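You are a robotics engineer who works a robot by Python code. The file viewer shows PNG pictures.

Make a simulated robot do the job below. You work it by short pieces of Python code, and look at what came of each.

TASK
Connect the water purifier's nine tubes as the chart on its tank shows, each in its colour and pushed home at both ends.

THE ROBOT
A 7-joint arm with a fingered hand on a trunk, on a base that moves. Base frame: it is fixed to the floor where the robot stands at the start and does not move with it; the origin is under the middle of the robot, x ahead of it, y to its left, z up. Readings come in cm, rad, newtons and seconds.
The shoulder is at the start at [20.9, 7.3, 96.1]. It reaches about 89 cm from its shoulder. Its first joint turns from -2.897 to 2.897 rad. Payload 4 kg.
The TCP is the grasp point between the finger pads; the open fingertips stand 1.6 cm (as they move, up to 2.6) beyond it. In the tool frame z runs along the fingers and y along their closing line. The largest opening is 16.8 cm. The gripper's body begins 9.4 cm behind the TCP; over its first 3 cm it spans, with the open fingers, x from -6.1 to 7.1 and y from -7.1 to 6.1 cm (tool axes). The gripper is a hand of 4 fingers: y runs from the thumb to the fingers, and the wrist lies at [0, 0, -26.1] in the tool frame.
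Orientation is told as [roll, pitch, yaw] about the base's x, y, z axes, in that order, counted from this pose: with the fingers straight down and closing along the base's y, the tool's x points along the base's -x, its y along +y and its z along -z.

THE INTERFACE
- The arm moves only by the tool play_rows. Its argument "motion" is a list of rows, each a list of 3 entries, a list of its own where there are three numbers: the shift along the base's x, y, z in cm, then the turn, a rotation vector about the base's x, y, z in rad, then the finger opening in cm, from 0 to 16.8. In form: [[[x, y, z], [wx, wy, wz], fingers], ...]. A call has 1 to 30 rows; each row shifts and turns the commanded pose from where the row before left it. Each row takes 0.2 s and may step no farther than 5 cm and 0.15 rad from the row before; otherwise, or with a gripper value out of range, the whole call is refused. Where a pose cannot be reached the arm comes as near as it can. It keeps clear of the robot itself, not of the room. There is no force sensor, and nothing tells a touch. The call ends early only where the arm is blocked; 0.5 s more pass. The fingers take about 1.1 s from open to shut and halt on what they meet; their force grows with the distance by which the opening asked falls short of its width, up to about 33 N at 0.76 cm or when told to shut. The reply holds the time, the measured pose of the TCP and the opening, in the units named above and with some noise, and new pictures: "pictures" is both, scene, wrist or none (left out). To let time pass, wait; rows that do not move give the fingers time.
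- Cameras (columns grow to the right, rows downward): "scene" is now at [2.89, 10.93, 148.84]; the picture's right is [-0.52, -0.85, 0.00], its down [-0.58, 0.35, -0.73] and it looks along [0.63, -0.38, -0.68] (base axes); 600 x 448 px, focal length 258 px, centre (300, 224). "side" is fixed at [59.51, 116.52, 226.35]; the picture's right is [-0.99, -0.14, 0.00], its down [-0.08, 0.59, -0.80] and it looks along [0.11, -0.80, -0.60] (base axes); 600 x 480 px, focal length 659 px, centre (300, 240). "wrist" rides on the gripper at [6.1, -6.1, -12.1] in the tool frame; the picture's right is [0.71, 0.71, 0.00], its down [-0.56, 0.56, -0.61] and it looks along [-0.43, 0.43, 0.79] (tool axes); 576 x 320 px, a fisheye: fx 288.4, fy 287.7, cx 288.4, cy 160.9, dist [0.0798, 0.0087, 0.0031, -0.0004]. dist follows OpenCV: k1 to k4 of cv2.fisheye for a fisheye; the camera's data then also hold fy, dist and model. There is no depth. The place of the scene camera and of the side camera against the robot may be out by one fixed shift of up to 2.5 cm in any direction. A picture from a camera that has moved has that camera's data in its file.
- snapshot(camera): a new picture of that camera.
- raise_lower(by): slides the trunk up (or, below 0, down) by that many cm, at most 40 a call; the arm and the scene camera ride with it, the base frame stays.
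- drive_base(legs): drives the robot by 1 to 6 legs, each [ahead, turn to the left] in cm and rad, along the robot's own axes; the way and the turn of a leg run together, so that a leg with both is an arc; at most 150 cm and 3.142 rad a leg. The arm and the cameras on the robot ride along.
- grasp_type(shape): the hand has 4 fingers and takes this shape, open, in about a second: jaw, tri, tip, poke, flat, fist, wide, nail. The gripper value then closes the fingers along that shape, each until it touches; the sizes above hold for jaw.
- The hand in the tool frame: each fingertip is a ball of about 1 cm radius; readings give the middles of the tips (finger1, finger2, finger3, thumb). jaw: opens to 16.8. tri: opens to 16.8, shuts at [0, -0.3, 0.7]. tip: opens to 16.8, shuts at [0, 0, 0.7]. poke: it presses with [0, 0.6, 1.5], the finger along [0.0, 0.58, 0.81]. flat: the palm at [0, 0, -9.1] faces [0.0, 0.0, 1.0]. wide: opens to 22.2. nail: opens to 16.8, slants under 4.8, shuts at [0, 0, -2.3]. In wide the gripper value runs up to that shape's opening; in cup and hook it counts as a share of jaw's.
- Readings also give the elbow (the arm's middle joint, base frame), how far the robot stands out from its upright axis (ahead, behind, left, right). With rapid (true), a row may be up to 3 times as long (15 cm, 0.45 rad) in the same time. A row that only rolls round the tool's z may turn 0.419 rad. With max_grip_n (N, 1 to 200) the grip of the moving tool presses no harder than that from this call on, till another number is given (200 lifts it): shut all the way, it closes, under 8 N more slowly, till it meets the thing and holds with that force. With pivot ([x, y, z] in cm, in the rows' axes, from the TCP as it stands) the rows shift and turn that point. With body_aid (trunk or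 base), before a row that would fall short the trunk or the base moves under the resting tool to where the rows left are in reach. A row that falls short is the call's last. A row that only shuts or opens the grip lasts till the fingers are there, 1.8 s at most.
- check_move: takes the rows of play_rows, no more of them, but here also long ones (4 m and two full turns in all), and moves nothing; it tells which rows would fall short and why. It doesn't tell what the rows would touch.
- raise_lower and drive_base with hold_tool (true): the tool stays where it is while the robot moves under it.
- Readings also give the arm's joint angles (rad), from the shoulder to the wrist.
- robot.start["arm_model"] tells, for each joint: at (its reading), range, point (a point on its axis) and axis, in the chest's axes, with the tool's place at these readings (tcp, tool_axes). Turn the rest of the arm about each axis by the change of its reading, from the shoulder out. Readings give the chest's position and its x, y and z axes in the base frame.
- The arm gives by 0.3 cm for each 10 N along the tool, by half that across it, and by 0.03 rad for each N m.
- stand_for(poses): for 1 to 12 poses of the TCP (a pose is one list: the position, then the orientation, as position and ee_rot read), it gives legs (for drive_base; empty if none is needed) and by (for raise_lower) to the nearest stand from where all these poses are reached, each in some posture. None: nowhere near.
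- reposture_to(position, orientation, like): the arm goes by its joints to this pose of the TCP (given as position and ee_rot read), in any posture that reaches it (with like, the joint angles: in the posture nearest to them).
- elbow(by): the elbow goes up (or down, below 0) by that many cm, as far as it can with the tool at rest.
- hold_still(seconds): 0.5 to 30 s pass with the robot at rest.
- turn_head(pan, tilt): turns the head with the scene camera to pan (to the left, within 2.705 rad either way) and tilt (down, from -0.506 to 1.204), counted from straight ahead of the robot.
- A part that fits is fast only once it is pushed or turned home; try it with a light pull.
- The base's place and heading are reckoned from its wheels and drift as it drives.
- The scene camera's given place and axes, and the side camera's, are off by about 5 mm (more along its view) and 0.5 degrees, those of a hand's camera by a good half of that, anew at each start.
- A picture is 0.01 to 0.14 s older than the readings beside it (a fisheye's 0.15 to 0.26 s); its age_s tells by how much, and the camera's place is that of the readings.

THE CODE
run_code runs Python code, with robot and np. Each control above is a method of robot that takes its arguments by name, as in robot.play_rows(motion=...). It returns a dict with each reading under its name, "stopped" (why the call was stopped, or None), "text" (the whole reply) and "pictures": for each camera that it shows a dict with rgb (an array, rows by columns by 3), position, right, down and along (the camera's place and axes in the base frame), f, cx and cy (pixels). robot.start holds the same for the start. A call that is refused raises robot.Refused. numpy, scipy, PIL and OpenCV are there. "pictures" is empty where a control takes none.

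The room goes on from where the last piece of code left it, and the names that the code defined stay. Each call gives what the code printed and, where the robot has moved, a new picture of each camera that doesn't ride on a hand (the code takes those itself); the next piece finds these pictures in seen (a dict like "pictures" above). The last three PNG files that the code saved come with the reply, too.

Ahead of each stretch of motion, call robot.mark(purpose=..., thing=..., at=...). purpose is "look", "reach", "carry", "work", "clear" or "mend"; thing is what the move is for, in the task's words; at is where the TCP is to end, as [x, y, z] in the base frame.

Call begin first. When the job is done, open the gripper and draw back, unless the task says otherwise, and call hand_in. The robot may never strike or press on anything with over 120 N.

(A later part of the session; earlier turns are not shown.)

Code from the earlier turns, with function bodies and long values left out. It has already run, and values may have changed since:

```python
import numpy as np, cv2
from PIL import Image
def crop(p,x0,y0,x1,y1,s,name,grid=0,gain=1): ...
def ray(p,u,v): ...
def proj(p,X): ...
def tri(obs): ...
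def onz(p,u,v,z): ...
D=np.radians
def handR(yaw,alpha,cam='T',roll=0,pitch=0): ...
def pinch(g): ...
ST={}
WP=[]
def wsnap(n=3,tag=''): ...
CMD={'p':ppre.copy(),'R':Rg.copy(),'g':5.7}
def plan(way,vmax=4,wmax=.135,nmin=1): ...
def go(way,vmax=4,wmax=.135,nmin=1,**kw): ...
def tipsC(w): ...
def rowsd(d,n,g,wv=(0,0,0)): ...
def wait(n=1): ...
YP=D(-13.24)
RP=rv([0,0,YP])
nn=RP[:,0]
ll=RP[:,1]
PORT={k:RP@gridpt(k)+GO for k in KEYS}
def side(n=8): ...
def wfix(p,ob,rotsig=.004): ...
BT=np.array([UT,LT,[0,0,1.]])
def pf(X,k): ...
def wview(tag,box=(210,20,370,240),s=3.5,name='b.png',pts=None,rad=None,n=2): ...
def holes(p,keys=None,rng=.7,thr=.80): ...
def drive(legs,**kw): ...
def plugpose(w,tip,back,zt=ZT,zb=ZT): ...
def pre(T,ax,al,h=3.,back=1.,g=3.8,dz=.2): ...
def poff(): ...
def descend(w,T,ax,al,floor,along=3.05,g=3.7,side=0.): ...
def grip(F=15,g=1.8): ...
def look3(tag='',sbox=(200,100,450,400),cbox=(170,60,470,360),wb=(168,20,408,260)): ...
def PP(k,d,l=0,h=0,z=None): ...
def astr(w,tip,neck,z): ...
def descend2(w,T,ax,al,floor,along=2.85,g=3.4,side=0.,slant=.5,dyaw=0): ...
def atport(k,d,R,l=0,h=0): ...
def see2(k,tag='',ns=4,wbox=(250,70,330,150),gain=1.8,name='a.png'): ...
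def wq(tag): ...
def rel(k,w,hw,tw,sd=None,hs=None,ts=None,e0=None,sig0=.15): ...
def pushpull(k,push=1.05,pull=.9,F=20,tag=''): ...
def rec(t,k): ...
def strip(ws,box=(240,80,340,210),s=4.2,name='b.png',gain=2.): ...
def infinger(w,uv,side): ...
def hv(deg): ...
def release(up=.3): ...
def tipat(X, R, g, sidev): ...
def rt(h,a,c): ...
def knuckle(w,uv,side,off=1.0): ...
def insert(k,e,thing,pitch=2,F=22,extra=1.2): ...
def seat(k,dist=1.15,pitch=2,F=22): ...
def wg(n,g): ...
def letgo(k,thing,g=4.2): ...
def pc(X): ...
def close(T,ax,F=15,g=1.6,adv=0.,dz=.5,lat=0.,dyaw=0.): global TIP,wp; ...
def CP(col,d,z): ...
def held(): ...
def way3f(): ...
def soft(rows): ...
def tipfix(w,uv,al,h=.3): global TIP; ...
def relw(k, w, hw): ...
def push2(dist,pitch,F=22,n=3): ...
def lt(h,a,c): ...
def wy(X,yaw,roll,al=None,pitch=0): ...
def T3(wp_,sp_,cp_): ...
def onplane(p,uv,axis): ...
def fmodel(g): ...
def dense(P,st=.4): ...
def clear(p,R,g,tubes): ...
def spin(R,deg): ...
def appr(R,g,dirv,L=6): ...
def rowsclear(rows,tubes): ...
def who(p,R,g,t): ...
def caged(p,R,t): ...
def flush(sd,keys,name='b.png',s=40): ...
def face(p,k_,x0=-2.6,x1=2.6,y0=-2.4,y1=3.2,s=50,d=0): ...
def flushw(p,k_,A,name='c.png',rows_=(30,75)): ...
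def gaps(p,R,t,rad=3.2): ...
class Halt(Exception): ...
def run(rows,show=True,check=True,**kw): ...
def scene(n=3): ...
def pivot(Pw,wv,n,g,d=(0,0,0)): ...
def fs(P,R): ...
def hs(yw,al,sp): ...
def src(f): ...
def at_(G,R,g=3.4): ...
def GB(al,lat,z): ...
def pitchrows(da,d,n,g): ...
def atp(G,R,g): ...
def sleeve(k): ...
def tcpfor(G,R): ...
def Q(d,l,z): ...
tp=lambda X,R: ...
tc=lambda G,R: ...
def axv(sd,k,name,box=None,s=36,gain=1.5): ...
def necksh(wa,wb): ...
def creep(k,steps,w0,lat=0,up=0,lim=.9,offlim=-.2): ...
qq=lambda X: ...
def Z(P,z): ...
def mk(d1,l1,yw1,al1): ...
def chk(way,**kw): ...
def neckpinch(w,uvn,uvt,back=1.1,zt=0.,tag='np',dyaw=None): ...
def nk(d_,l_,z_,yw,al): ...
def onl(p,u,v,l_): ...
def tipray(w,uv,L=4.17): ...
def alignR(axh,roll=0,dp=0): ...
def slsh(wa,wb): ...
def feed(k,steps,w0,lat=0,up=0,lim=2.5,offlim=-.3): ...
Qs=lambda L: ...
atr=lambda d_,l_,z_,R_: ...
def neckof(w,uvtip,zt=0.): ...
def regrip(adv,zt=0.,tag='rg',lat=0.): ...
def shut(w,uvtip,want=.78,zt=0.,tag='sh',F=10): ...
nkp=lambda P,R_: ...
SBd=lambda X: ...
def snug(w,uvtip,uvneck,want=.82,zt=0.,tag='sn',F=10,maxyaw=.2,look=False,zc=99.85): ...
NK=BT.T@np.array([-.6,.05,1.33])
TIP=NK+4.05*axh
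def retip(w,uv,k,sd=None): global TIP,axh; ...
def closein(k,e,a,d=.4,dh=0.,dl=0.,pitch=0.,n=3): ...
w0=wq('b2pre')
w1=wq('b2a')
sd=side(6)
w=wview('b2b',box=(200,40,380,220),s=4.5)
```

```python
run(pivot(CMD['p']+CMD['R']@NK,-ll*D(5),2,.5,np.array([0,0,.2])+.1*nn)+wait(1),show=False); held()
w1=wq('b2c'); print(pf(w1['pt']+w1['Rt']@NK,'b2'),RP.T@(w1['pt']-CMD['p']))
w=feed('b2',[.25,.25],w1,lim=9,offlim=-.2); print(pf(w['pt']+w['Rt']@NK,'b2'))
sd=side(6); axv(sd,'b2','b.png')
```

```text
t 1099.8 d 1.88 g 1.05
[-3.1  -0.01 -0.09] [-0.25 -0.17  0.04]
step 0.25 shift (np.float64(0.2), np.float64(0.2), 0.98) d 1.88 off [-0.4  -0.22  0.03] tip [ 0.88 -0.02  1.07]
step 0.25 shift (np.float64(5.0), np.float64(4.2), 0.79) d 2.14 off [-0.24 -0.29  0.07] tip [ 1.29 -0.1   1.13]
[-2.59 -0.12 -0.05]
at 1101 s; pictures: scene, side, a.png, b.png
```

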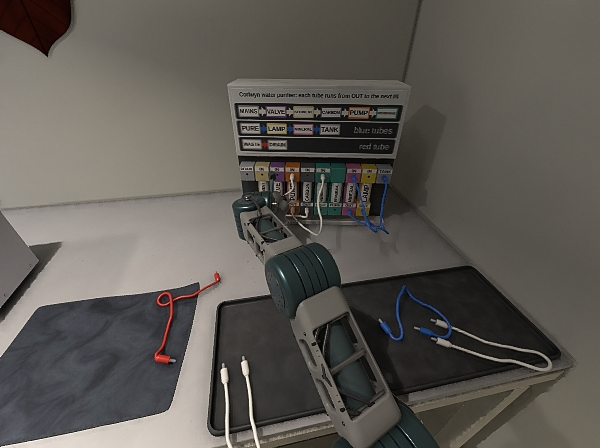

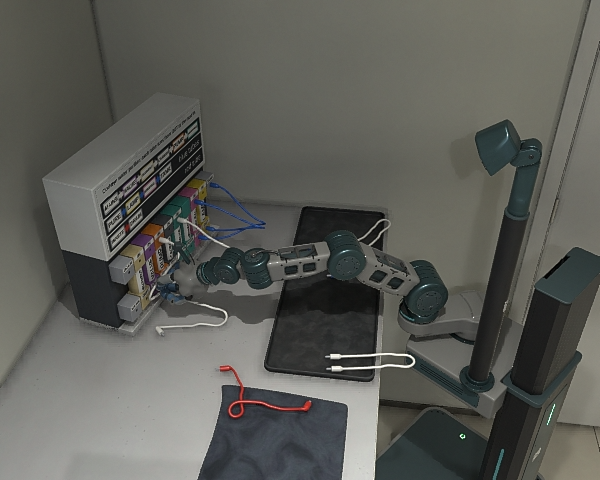

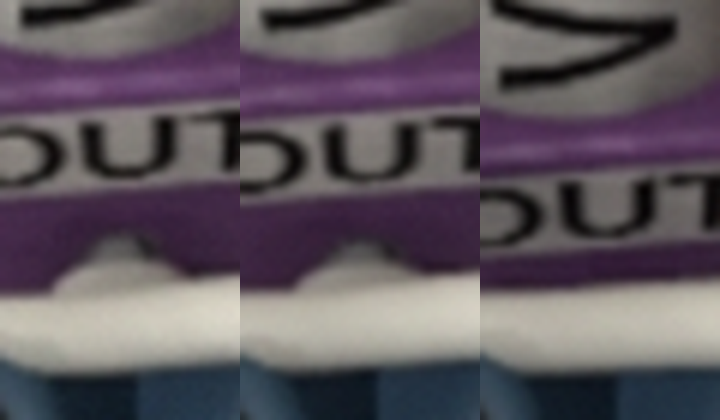

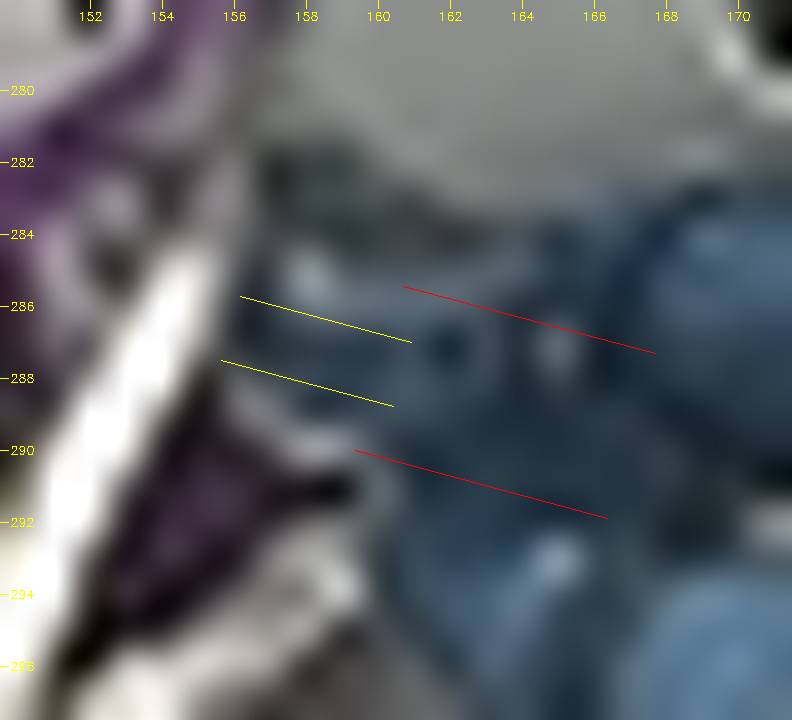

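```python
w=wview('b2d',box=(200,40,380,220),s=4.5); print(qq(tipsC(w)), (np.array(ST['fingertips'])@BT.T).round(2))
sd=side(10); flush(sd,['b2','b3','b4','t3'],'a.png')
```

```text
[[  2.59   4.11 107.61]
 [  3.64   3.83 105.98]
 [  3.29   5.95 106.11]
 [  2.48   5.51 107.59]] [[ 0.78 -0.69  0.46]
 [-1.14 -1.08  0.54]
 [-0.97  1.05  0.62]
 [ 0.74  0.71  0.47]]
at 1101 s; pictures: b.png, a.png
```

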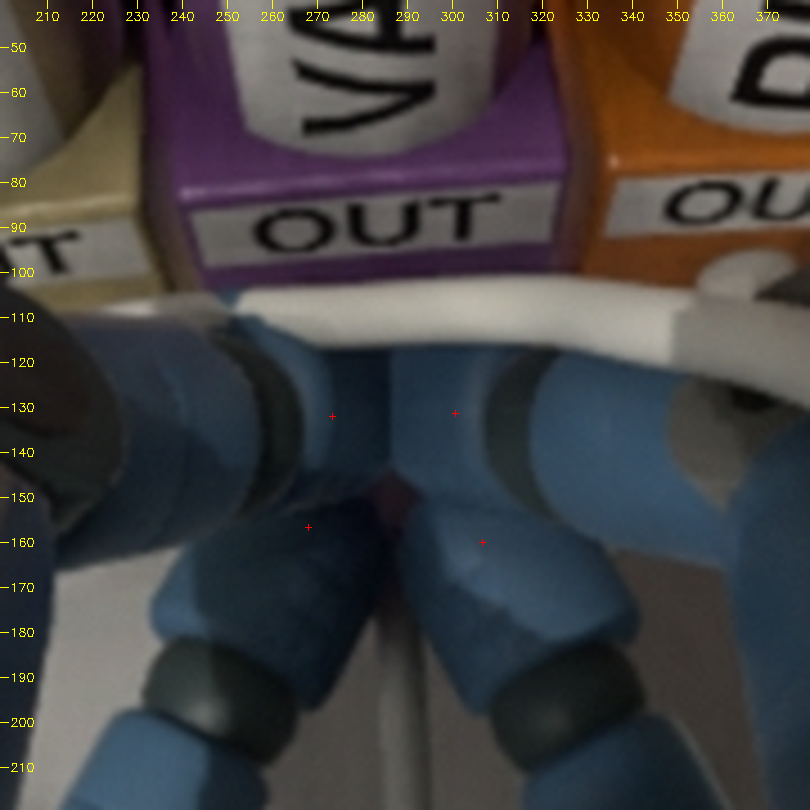

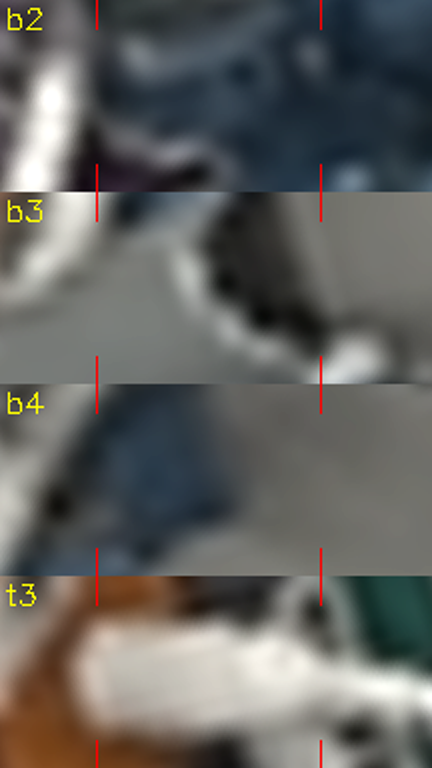

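```python
run(rowsd(-nn*.95,2,.5)+wait(1),show=False); held()
w=wview('b2e',box=(240,50,330,170),s=7); print(qq(tipsC(w)),RP.T@(w['pt']-CMD['p']))
sd=side(8); flush(sd,['b2','t3'],'a.png')
```

```text
t 1102.0 d 1.94 g 0.95
[[  2.84   3.87 107.69]
 [  3.71   3.67 106.14]
 [  3.59   5.6  106.22]
 [  2.73   5.29 107.66]] [ 0.46 -0.51  0.13]
at 1104 s; pictures: scene, side, b.png, a.png
```

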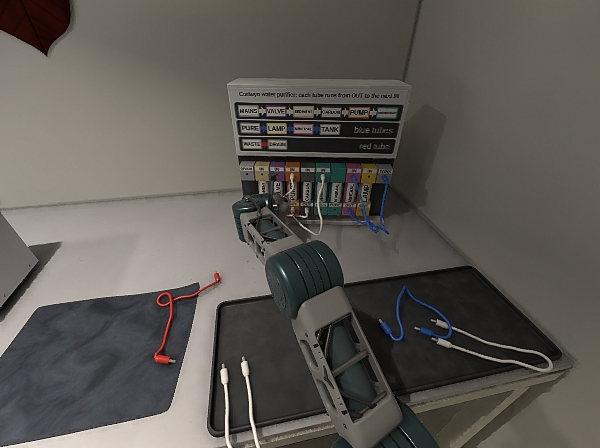

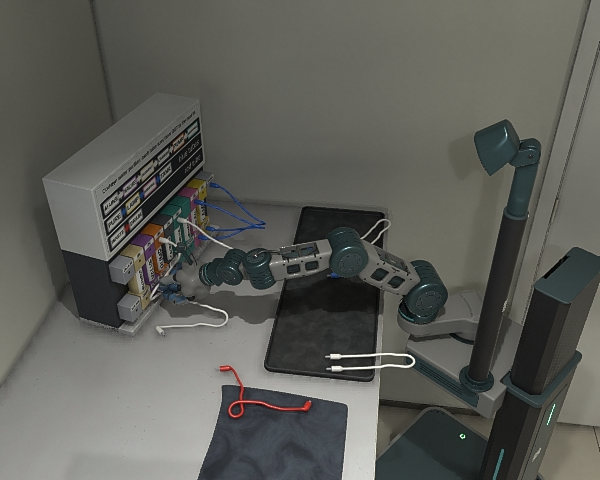

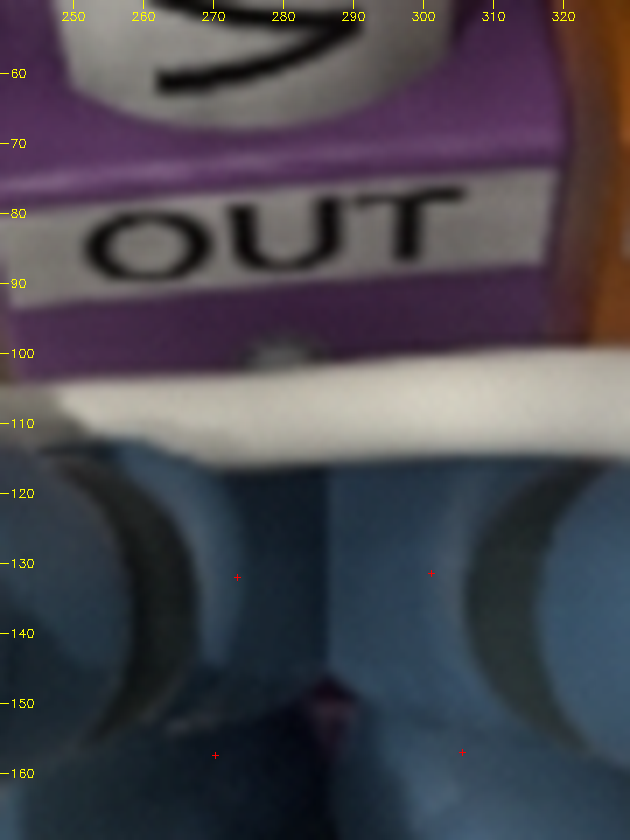

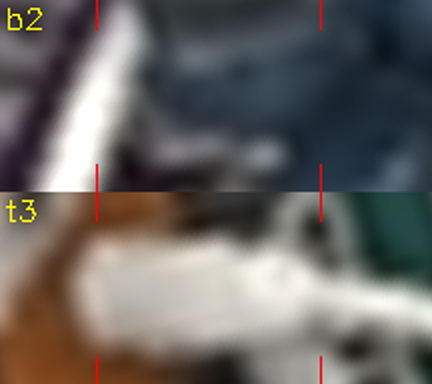

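```python
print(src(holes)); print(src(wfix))
for x in WP[-12:]:
    print(x['tag'],proj(x,PORT['b2']).round(1),'lower mid',qq(tipsC(x)[1:3].mean(0)),'NK',pf(x['pt']+x['Rt']@NK,'b2').round(2))
print(NK,TIP,BT@NK)
Image.fromarray(cv2.resize(np.clip(WP[-1]['rgb']*1.4,0,255).astype(np.uint8),None,fx=2,fy=2,interpolation=cv2.INTER_CUBIC)).save('a.png')
ims=[]
for x in WP[-12:]:
    a=np.linspace(0,2*np.pi,24); C=PORT['b2']+.31*(np.cos(a)[:,None]*ll+np.sin(a)[:,None]*np.array([0,0,1.])); C2=PORT['b2']+.65*(np.cos(a)[:,None]*ll+np.sin(a)[:,None]*np.array([0,0,1.]))
    im=cv2.resize(np.clip(x['rgb'][60:120,264:304]*1.6,0,255).astype(np.uint8),None,fx=6,fy=6,interpolation=cv2.INTER_CUBIC)
    for u in proj(x,np.vstack([C,C2])): cv2.circle(im,(int((u[0]+.5-264)*6),int((u[1]+.5-60)*6)),1,(255,0,0),-1)
    ims.append(im)
Image.fromarray(np.vstack([np.hstack(ims[:6]),np.hstack(ims[6:])])).save('b.png')
```

```text
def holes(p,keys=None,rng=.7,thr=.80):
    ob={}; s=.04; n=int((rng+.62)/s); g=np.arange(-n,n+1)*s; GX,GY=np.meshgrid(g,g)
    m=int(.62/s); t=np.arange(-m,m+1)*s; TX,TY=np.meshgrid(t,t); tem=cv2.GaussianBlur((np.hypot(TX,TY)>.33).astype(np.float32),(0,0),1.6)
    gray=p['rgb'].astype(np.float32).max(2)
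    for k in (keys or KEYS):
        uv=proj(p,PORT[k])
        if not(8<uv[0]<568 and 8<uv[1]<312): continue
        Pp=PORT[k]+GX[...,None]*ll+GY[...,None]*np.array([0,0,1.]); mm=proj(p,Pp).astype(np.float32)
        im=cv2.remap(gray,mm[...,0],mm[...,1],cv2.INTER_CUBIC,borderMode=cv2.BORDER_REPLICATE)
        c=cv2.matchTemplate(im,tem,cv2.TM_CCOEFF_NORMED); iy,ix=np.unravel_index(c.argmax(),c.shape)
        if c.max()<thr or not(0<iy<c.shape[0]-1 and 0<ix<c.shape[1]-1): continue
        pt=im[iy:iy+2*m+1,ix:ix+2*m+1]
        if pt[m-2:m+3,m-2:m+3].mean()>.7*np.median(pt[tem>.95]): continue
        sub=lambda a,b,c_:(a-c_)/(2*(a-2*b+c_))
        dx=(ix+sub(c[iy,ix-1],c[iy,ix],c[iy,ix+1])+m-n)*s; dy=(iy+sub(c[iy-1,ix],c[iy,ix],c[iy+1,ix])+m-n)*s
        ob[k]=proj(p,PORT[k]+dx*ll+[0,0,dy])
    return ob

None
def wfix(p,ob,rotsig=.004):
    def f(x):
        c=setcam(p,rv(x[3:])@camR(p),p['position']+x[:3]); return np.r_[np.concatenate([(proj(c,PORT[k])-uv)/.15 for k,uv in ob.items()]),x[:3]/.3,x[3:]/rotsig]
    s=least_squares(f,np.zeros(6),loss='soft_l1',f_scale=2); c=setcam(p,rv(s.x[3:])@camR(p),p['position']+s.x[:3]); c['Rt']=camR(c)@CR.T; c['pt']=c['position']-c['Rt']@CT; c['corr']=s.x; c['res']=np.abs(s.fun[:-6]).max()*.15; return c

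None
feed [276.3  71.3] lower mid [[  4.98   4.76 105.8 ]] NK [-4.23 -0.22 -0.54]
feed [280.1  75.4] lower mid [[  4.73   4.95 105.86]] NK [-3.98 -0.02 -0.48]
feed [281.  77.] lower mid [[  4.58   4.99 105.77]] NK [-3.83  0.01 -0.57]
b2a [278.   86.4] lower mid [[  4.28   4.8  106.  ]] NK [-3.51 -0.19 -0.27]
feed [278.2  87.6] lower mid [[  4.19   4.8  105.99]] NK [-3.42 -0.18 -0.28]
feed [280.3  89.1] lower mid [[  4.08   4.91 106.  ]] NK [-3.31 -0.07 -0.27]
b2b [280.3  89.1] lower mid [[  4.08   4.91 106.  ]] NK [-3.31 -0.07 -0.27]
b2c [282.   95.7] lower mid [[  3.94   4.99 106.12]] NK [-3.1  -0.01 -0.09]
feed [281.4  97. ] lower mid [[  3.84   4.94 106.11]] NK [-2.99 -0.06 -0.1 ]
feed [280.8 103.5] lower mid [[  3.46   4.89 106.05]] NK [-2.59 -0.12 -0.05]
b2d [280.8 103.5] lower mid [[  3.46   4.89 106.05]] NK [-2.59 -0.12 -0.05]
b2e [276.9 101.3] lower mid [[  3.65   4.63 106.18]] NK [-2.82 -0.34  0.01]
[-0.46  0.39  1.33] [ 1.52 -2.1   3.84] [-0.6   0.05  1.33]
at 1104 s; pictures: a.png, b.png
```

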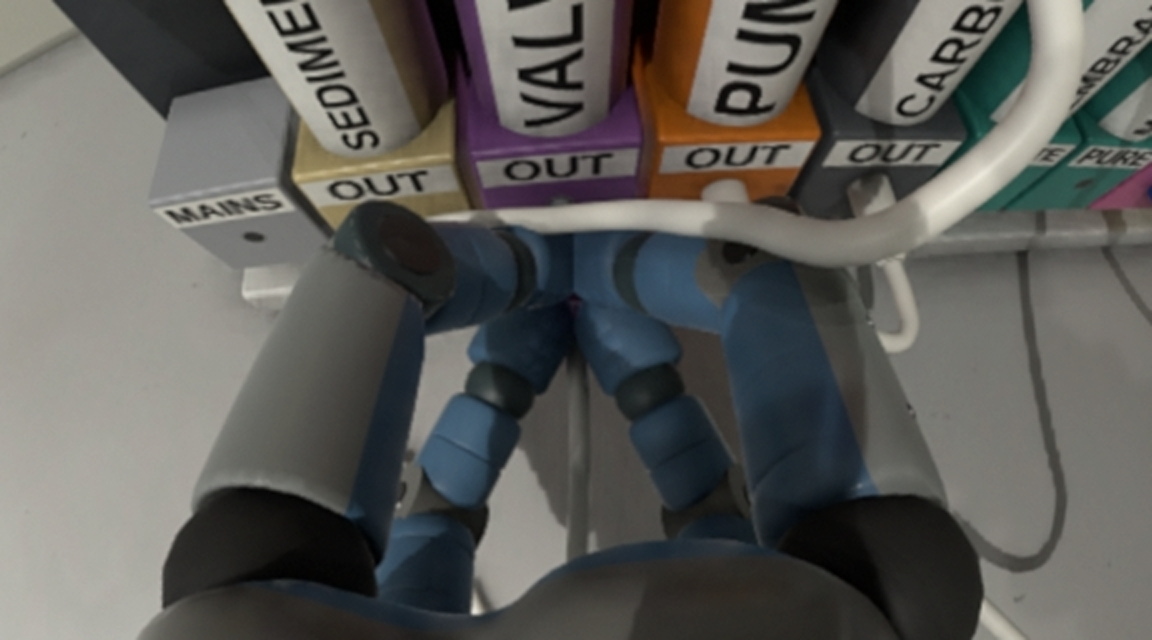

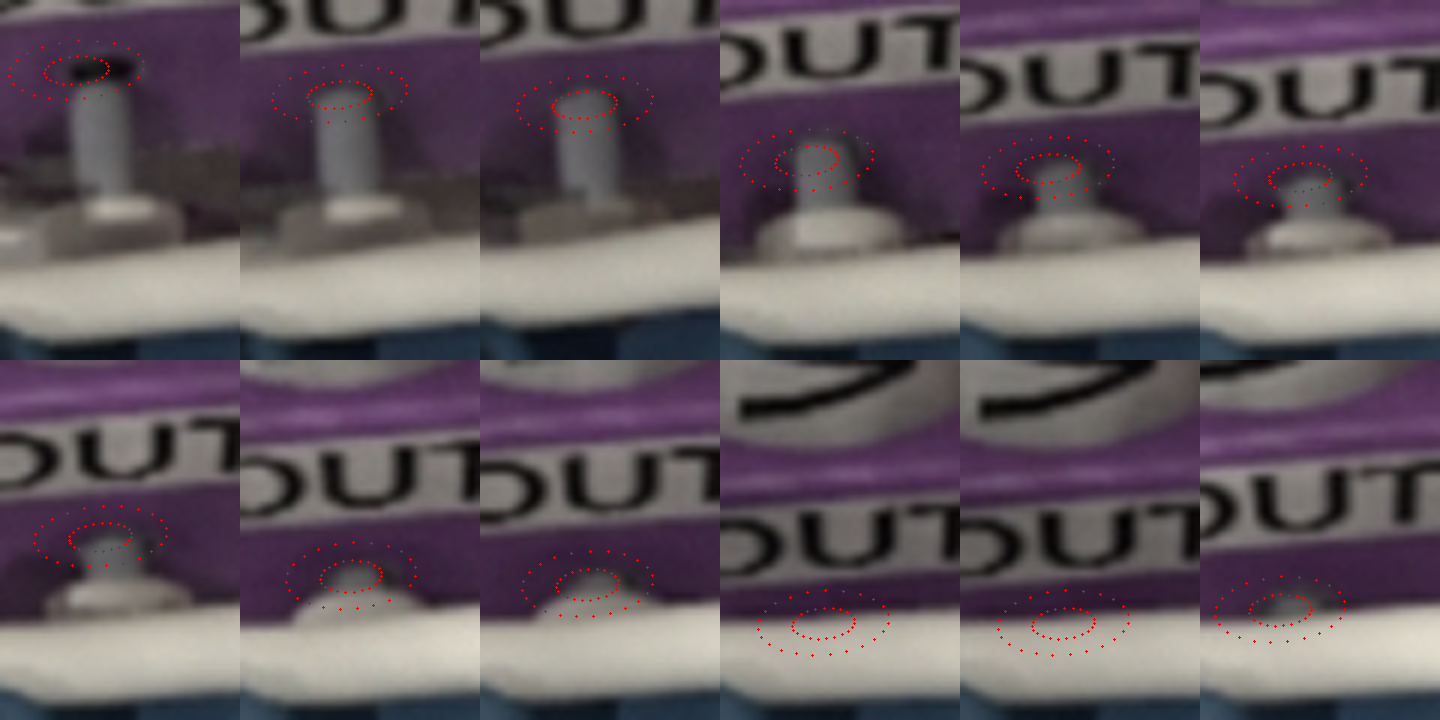

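```python
robot.mark(purpose='work',thing='white tube plug: push home (b2)',at=[float(x) for x in CMD['p']+1.2*nn])
run(rowsd(-nn*.1,1,1.8)+rowsd(-nn*.25+ll*.1,1,1.8)+wg(1,1.8),show=False,check=False)
w=wview('b2f',box=(240,50,330,190),s=6); print(qq(tipsC(w)),RP.T@(w['pt']-CMD['p']))
sd=side(8); flush(sd,['b2','t3'],'a.png')
```

```text
[[  3.06   3.41 107.83]
 [  4.47   3.51 105.73]
 [  4.27   6.18 105.66]
 [  2.76   6.08 107.98]] [ 0.21 -0.49  0.02]
at 1105 s; pictures: scene, side, b.png, a.png
```

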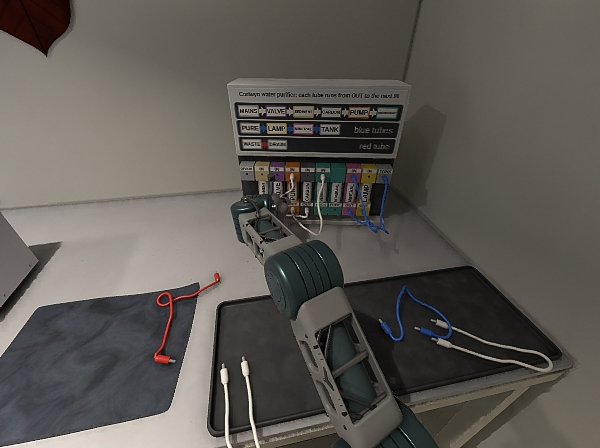

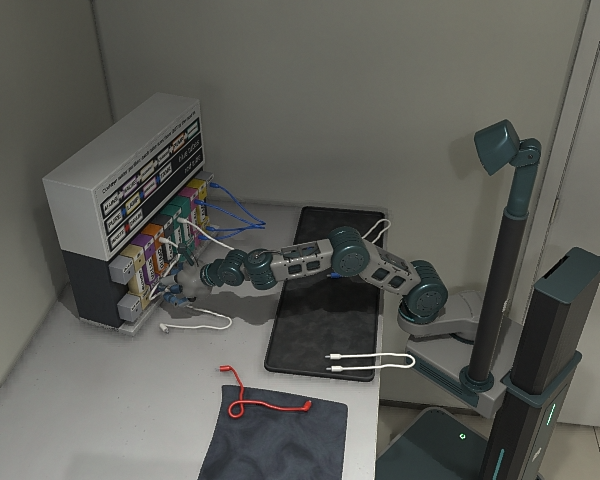

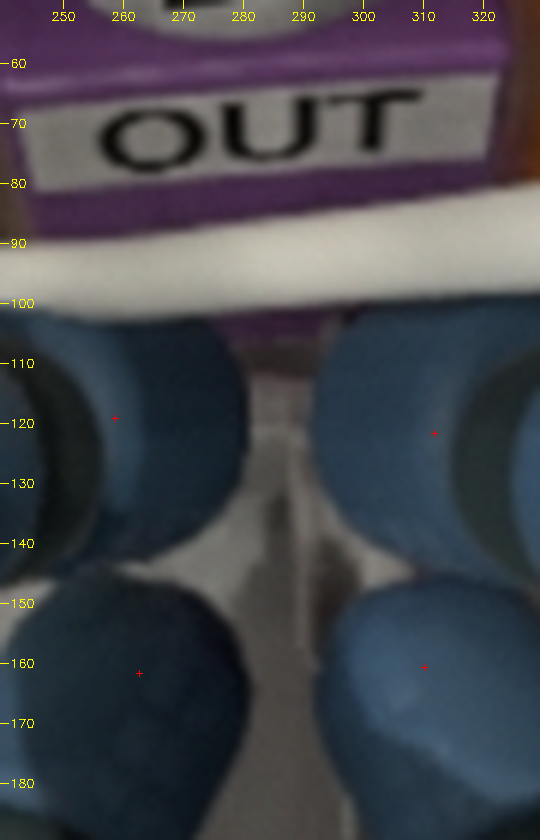

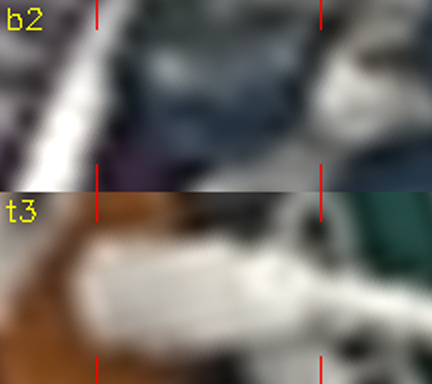

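```python
w=wsnap(3,'b2g'); Image.fromarray(cv2.resize(np.clip(w['rgb']*1.5,0,255).astype(np.uint8),None,fx=2,fy=2,interpolation=cv2.INTER_CUBIC)).save('a.png')
sd=side(10); crop(sd,130,255,250,350,8,'b.png',grid=10,gain=1.2)
```

```text
at 1105 s; pictures: a.png, b.png
```

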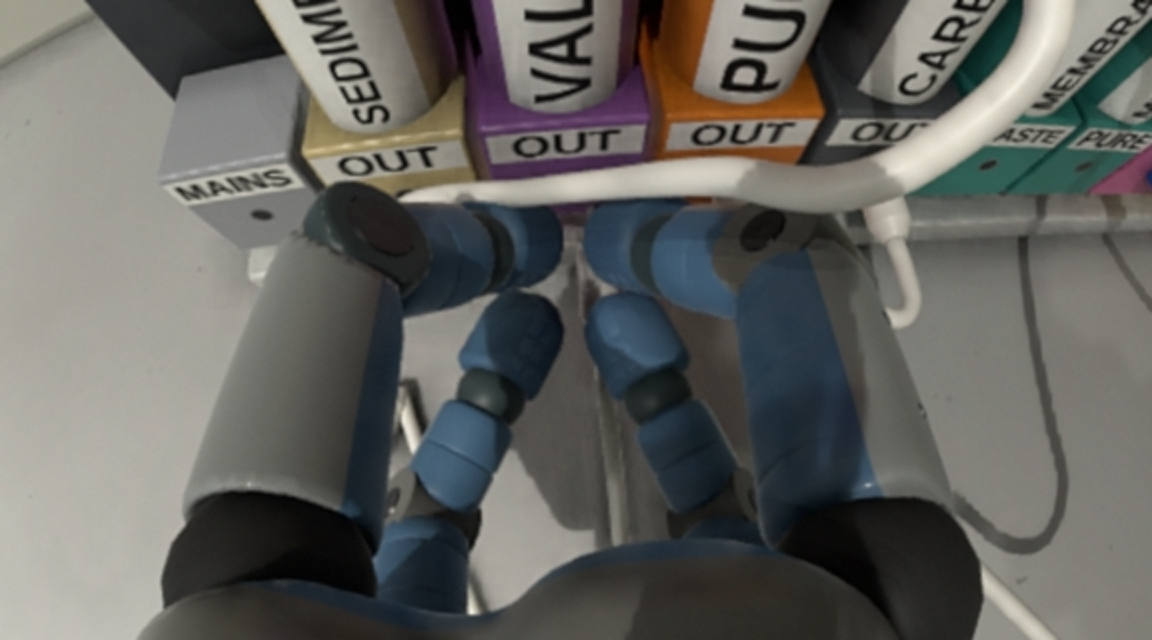

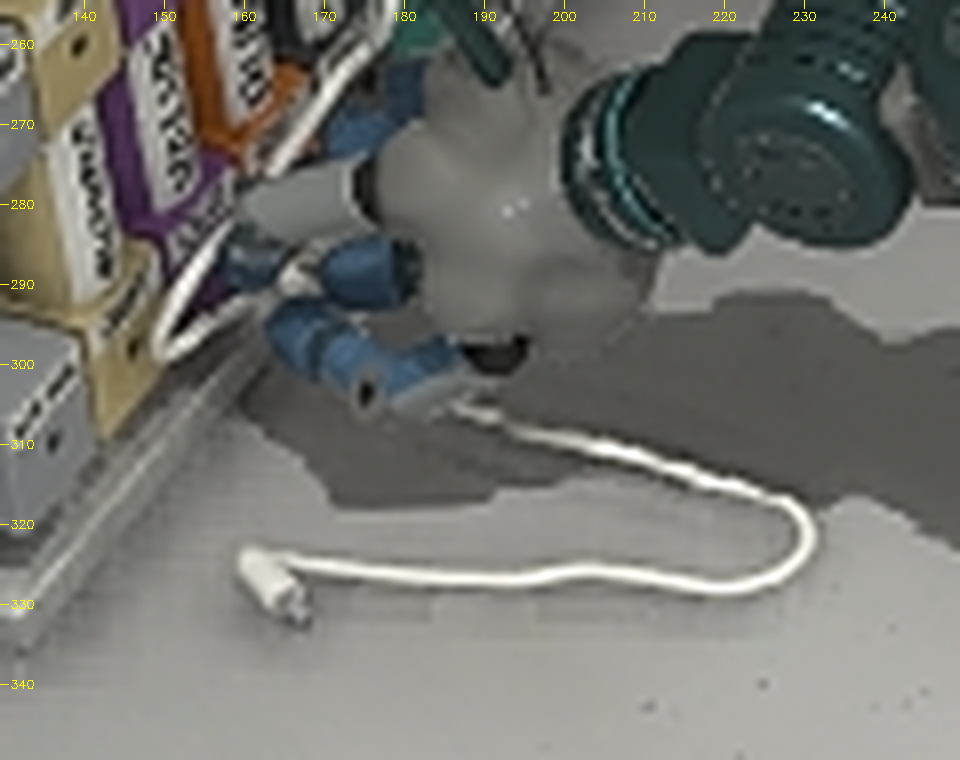

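```python
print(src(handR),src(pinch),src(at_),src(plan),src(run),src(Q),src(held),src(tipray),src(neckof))
print(np.degrees(YP), CMD)
robot.mark(purpose='mend',thing='white tube plug that fell from b2',at=[float(x) for x in Q(9,5.3,104)])
R=handR(YP,D(43)); p1=CMD['p']-3.5*nn+[0,0,.2]
go([(p1,CMD['R'],2.4),(at_(Q(9.5,5.3,103.5),R,3.4),R,3.4)],vmax=2.5)
w=wview('b2h',box=(200,0,380,220),s=4); print(qq(tipsC(w)))
sd=side(8); crop(sd,130,255,250,350,8,'a.png',grid=10,gain=1.2)
```

```text
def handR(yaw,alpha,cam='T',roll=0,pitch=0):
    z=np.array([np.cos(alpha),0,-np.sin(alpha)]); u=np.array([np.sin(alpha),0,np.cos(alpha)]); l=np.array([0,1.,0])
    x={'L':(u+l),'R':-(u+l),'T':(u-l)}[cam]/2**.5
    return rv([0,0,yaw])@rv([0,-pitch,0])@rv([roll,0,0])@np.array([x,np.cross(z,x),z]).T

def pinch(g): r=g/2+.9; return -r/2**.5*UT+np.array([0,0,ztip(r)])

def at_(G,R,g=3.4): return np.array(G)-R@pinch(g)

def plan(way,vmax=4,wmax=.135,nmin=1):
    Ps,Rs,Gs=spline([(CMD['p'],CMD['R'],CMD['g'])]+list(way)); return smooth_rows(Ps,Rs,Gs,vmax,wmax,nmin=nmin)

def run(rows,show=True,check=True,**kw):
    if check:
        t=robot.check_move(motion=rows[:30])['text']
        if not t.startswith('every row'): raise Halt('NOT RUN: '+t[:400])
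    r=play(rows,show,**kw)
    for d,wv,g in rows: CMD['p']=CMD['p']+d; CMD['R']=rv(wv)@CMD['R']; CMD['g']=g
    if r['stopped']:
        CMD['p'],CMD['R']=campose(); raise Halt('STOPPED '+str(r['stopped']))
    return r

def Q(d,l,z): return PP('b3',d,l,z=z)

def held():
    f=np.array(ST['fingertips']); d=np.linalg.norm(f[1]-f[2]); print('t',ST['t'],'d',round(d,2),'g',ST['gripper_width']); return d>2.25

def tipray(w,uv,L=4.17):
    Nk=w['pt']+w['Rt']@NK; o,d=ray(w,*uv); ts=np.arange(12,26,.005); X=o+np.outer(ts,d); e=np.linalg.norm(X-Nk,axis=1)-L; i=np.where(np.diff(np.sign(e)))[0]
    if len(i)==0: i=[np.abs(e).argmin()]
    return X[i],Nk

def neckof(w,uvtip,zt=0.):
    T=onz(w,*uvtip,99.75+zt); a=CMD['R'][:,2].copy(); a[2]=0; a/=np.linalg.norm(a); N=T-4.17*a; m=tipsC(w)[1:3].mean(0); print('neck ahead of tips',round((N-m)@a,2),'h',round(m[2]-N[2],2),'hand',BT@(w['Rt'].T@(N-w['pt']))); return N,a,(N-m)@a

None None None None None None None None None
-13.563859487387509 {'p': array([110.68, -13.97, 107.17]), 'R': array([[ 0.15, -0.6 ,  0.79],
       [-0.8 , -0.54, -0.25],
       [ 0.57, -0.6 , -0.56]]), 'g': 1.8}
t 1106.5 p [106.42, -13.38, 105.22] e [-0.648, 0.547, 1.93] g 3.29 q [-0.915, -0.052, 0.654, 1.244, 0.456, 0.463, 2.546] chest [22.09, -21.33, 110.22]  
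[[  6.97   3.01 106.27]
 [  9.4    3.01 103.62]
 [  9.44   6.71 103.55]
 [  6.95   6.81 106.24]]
at 1106 s; pictures: scene, side, b.png, a.png
```

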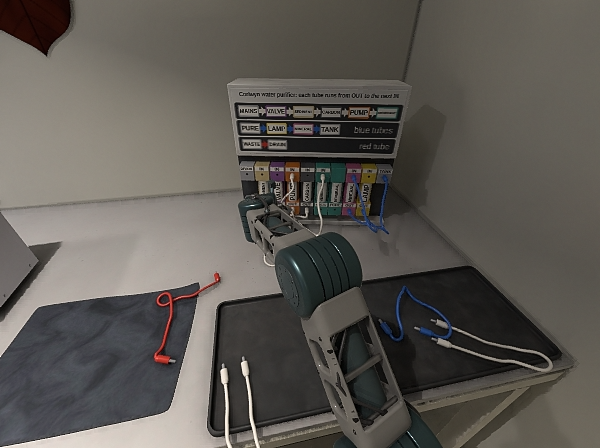

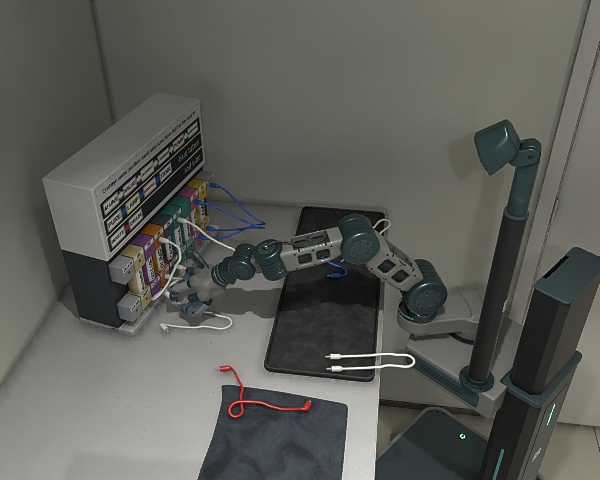

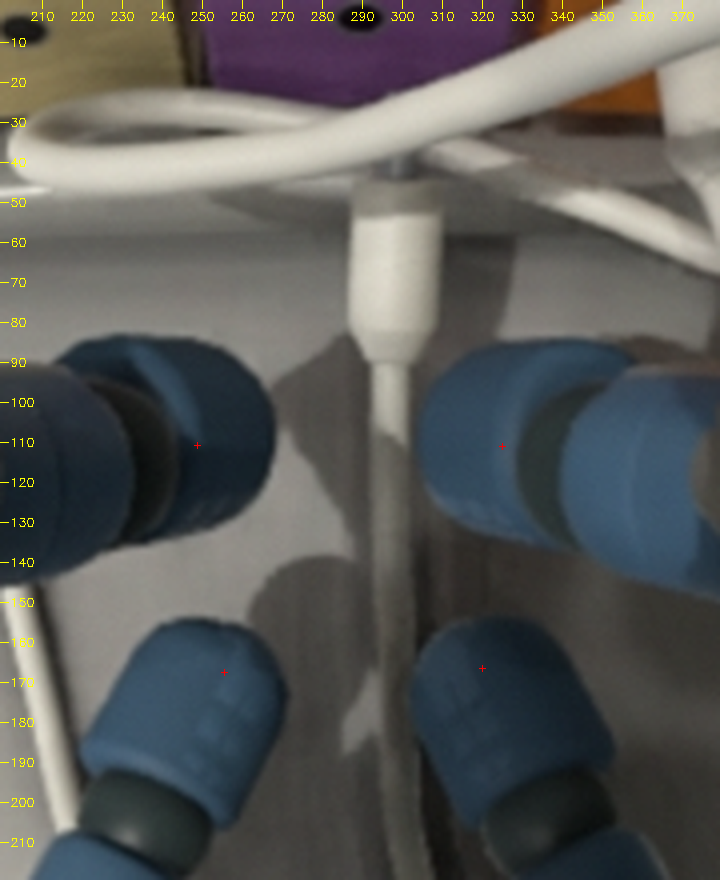

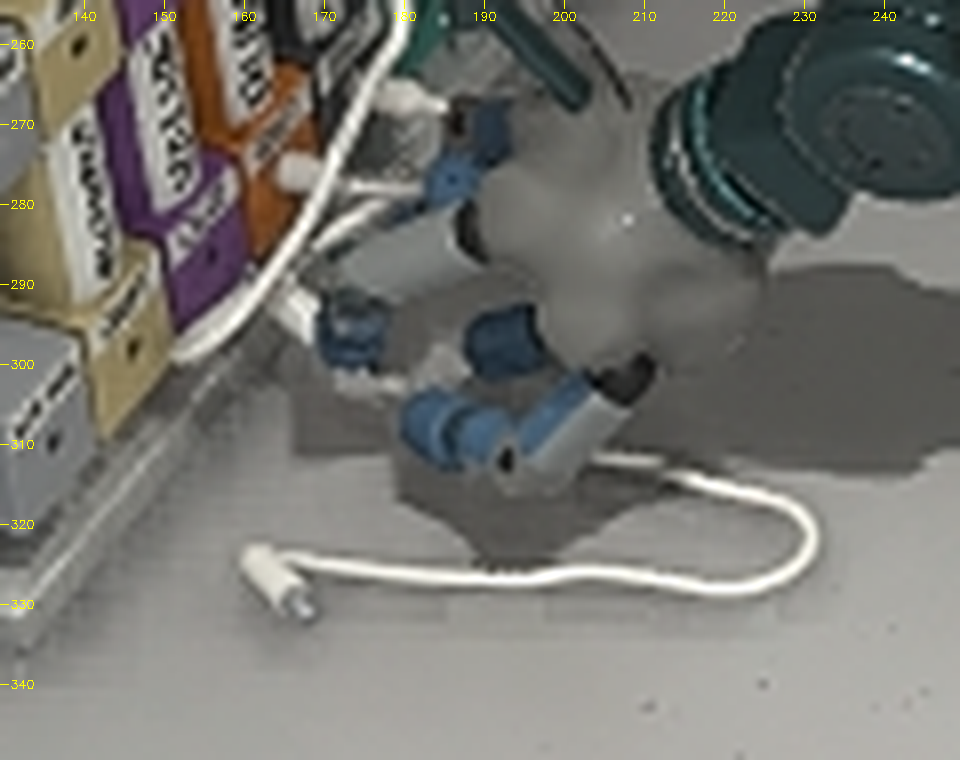

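```python
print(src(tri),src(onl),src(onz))
for nm,uv in (('front',(298.5,45)),('neck',(297,90)),('t1',(297.5,130)),('t2',(299,170)),('t3',(301,210))):
    o,d=ray(w,*uv); print(nm)
    for z in (99.4,100,101,102,103,104):
        X=onz(w,*uv,z); print('  ',z,qq(X),proj(sd,X).round(1))
crop(sd,155,280,195,312,24,'a.png',grid=2,gain=1.2)
```

```text
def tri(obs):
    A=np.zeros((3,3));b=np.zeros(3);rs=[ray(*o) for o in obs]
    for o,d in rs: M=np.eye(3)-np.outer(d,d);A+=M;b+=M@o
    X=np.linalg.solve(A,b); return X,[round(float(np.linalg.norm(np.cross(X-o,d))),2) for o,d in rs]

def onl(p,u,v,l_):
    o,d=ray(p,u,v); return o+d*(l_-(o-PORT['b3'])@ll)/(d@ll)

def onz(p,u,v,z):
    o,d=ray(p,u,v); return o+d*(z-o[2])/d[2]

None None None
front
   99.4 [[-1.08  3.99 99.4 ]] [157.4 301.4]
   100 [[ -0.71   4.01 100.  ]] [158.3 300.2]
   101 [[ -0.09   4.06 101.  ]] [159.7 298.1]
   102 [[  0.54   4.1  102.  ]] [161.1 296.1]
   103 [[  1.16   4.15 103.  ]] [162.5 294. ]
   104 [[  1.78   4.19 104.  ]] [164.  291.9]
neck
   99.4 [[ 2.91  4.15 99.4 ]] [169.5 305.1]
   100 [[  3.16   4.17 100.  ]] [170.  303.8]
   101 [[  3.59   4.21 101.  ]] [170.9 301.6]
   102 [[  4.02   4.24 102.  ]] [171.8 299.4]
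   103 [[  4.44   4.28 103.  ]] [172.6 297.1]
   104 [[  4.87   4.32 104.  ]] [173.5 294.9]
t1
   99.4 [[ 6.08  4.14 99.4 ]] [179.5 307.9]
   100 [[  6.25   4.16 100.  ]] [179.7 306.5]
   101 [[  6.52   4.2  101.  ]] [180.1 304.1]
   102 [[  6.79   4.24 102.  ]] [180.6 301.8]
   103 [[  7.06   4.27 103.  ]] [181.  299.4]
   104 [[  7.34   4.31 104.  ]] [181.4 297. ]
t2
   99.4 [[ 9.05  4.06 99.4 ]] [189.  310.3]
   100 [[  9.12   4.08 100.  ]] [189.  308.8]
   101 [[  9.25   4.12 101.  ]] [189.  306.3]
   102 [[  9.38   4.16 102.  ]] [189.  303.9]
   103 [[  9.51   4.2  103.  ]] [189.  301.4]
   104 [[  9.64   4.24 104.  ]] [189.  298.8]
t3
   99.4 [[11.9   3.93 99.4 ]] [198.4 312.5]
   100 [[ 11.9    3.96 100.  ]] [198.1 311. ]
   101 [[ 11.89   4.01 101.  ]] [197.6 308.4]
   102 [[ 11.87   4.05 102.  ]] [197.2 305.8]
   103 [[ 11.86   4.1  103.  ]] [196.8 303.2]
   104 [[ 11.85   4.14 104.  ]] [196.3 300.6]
at 1106 s; pictures: a.png
```

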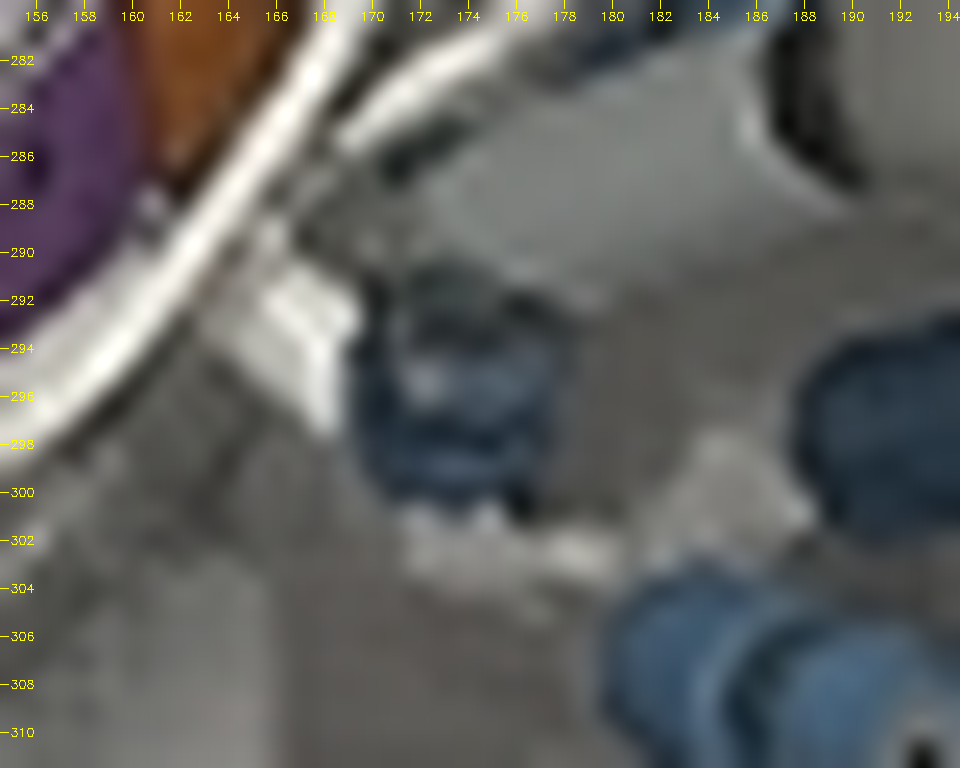

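```python
R=CMD['R']; robot.mark(purpose='mend',thing='white tube: draw the fallen plug back flat',at=[float(x) for x in Q(14.5,4.6,101)])
G=Q(9.2,4.1+.42,100.45)
p1=at_(Z(G,101.0),R,3.4); p2=at_(G,R,.5); d=p2-p1
go([(p1,R,3.4)],vmax=1.6,show=False)
run(rowsd(d*.6,1,2.0)+rowsd(d*.4,1,.5)+wg(2,.5),max_grip_n=10,show=False,check=False); held()
go([(at_(Q(12,4.7,100.5),R,.5),R,.5),(at_(Q(14.7,4.9,99.95),R,.5),R,.5)],vmax=1.3,show=False); held()
w=wview('b2i',box=(200,0,380,220),s=4); print(qq(tipsC(w)))
sd=side(8); crop(sd,140,265,260,360,8,'a.png',grid=10,gain=1.2)
```

```text
t 1108.5 d 1.99 g 0.56
t 1110.3 d 1.99 g 0.56
[[ 13.32   3.57 101.48]
 [ 14.62   3.49 100.08]
 [ 14.55   5.48 100.07]
 [ 13.32   5.32 101.42]]
at 1110 s; pictures: scene, side, b.png, a.png
```

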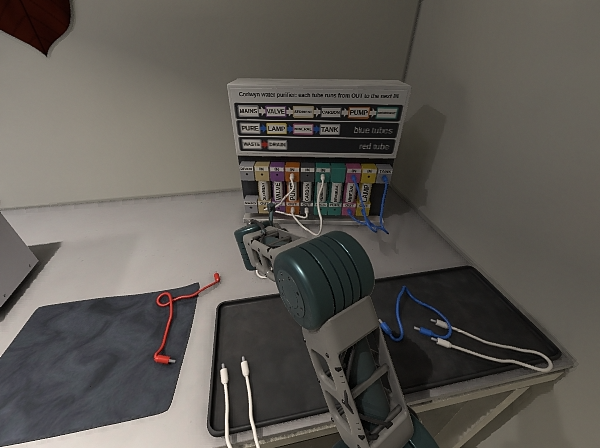

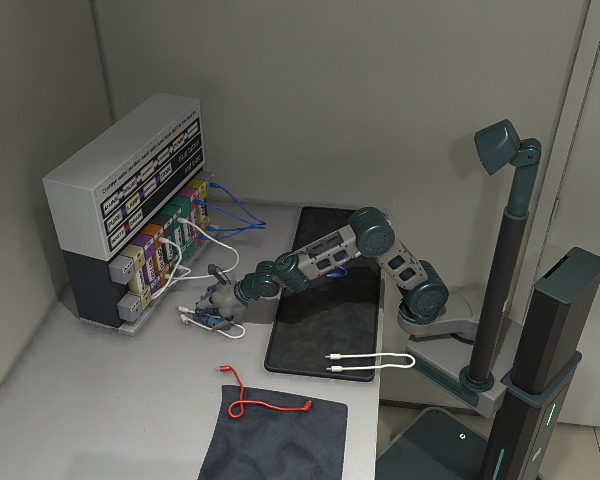

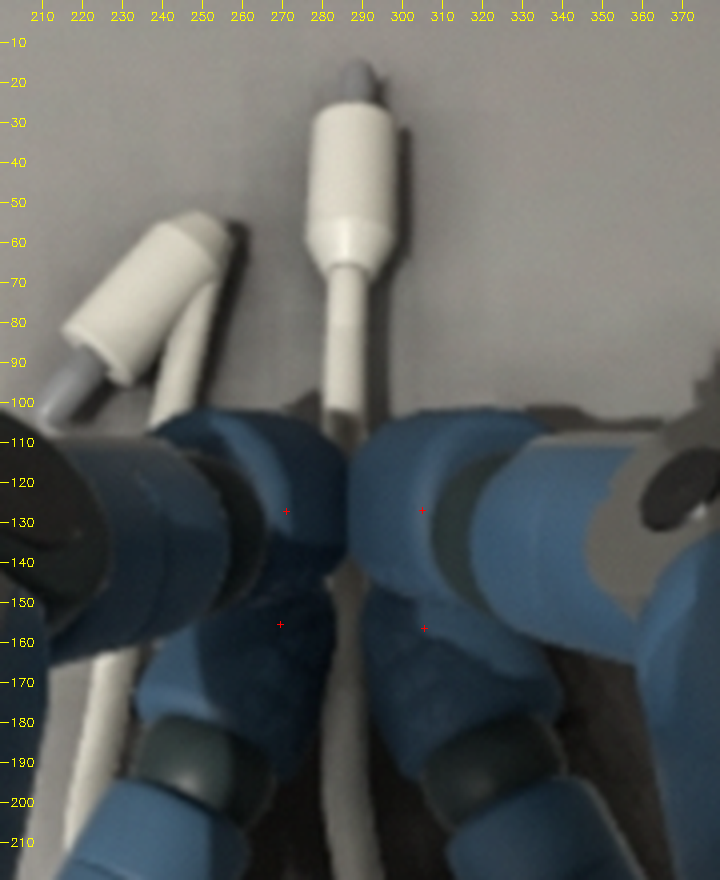

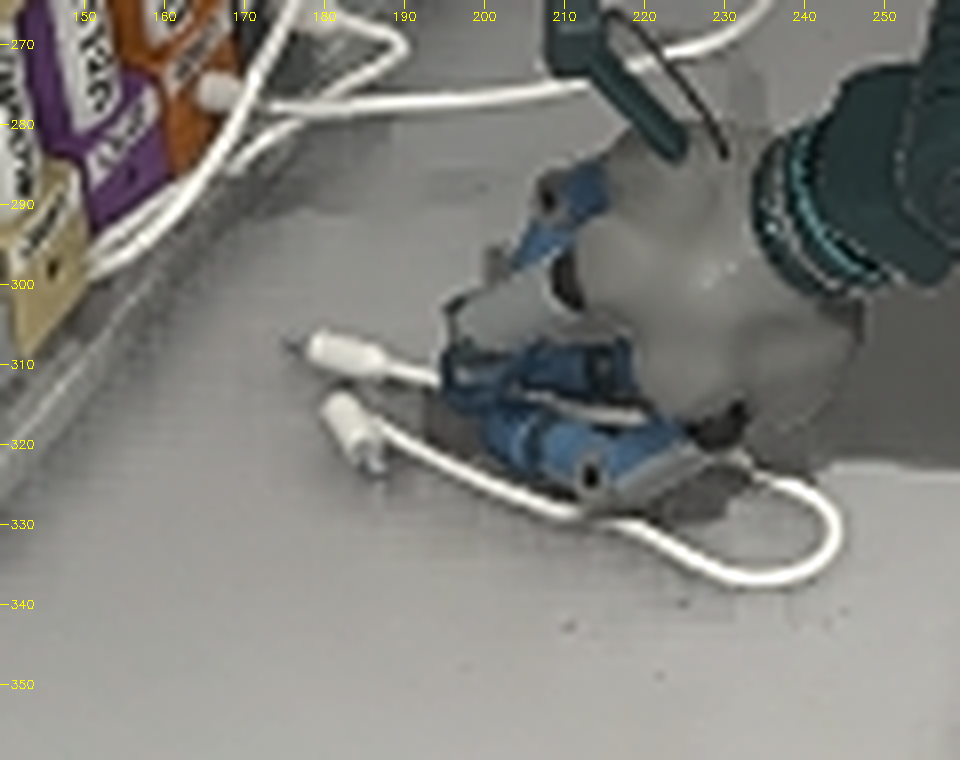

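```python
N=onz(w,286,66,99.6); T=onz(w,289,14,99.75); print(qq(N),qq(T),np.linalg.norm(T-N))
robot.mark(purpose='reach',thing='white tube plug (neck)',at=[float(x) for x in Z(N,101)])
R=CMD['R']; g=2.8; off=tipsC(w)[1:3].mean(0)-(CMD['p']+R@pinch(.5)); off[2]=0
P0=CMD['p']+R@pinch(.5)
run(rowsd(at_(Z(P0,100.2),R,g)-CMD['p'],1,g),show=False,check=False)
go([(at_(Z(P0+nn*1.2,101.0),R,g),R,g),(at_(Z(N-nn*1.3-off,101.1),R,g),R,g)],vmax=1.6,show=False)
w=wview('b2j',box=(220,40,360,220),s=5); print(qq(tipsC(w)))
```

```text
[[ 8.81  4.56 99.6 ]] [[ 4.92  4.36 99.75]] 3.8980255986514454
[[  7.77   2.79 103.3 ]
 [ 10.1    2.85 100.96]
 [ 10.05   6.08 100.97]
 [  7.68   6.21 103.25]]
at 1112 s; pictures: scene, side, b.png
```

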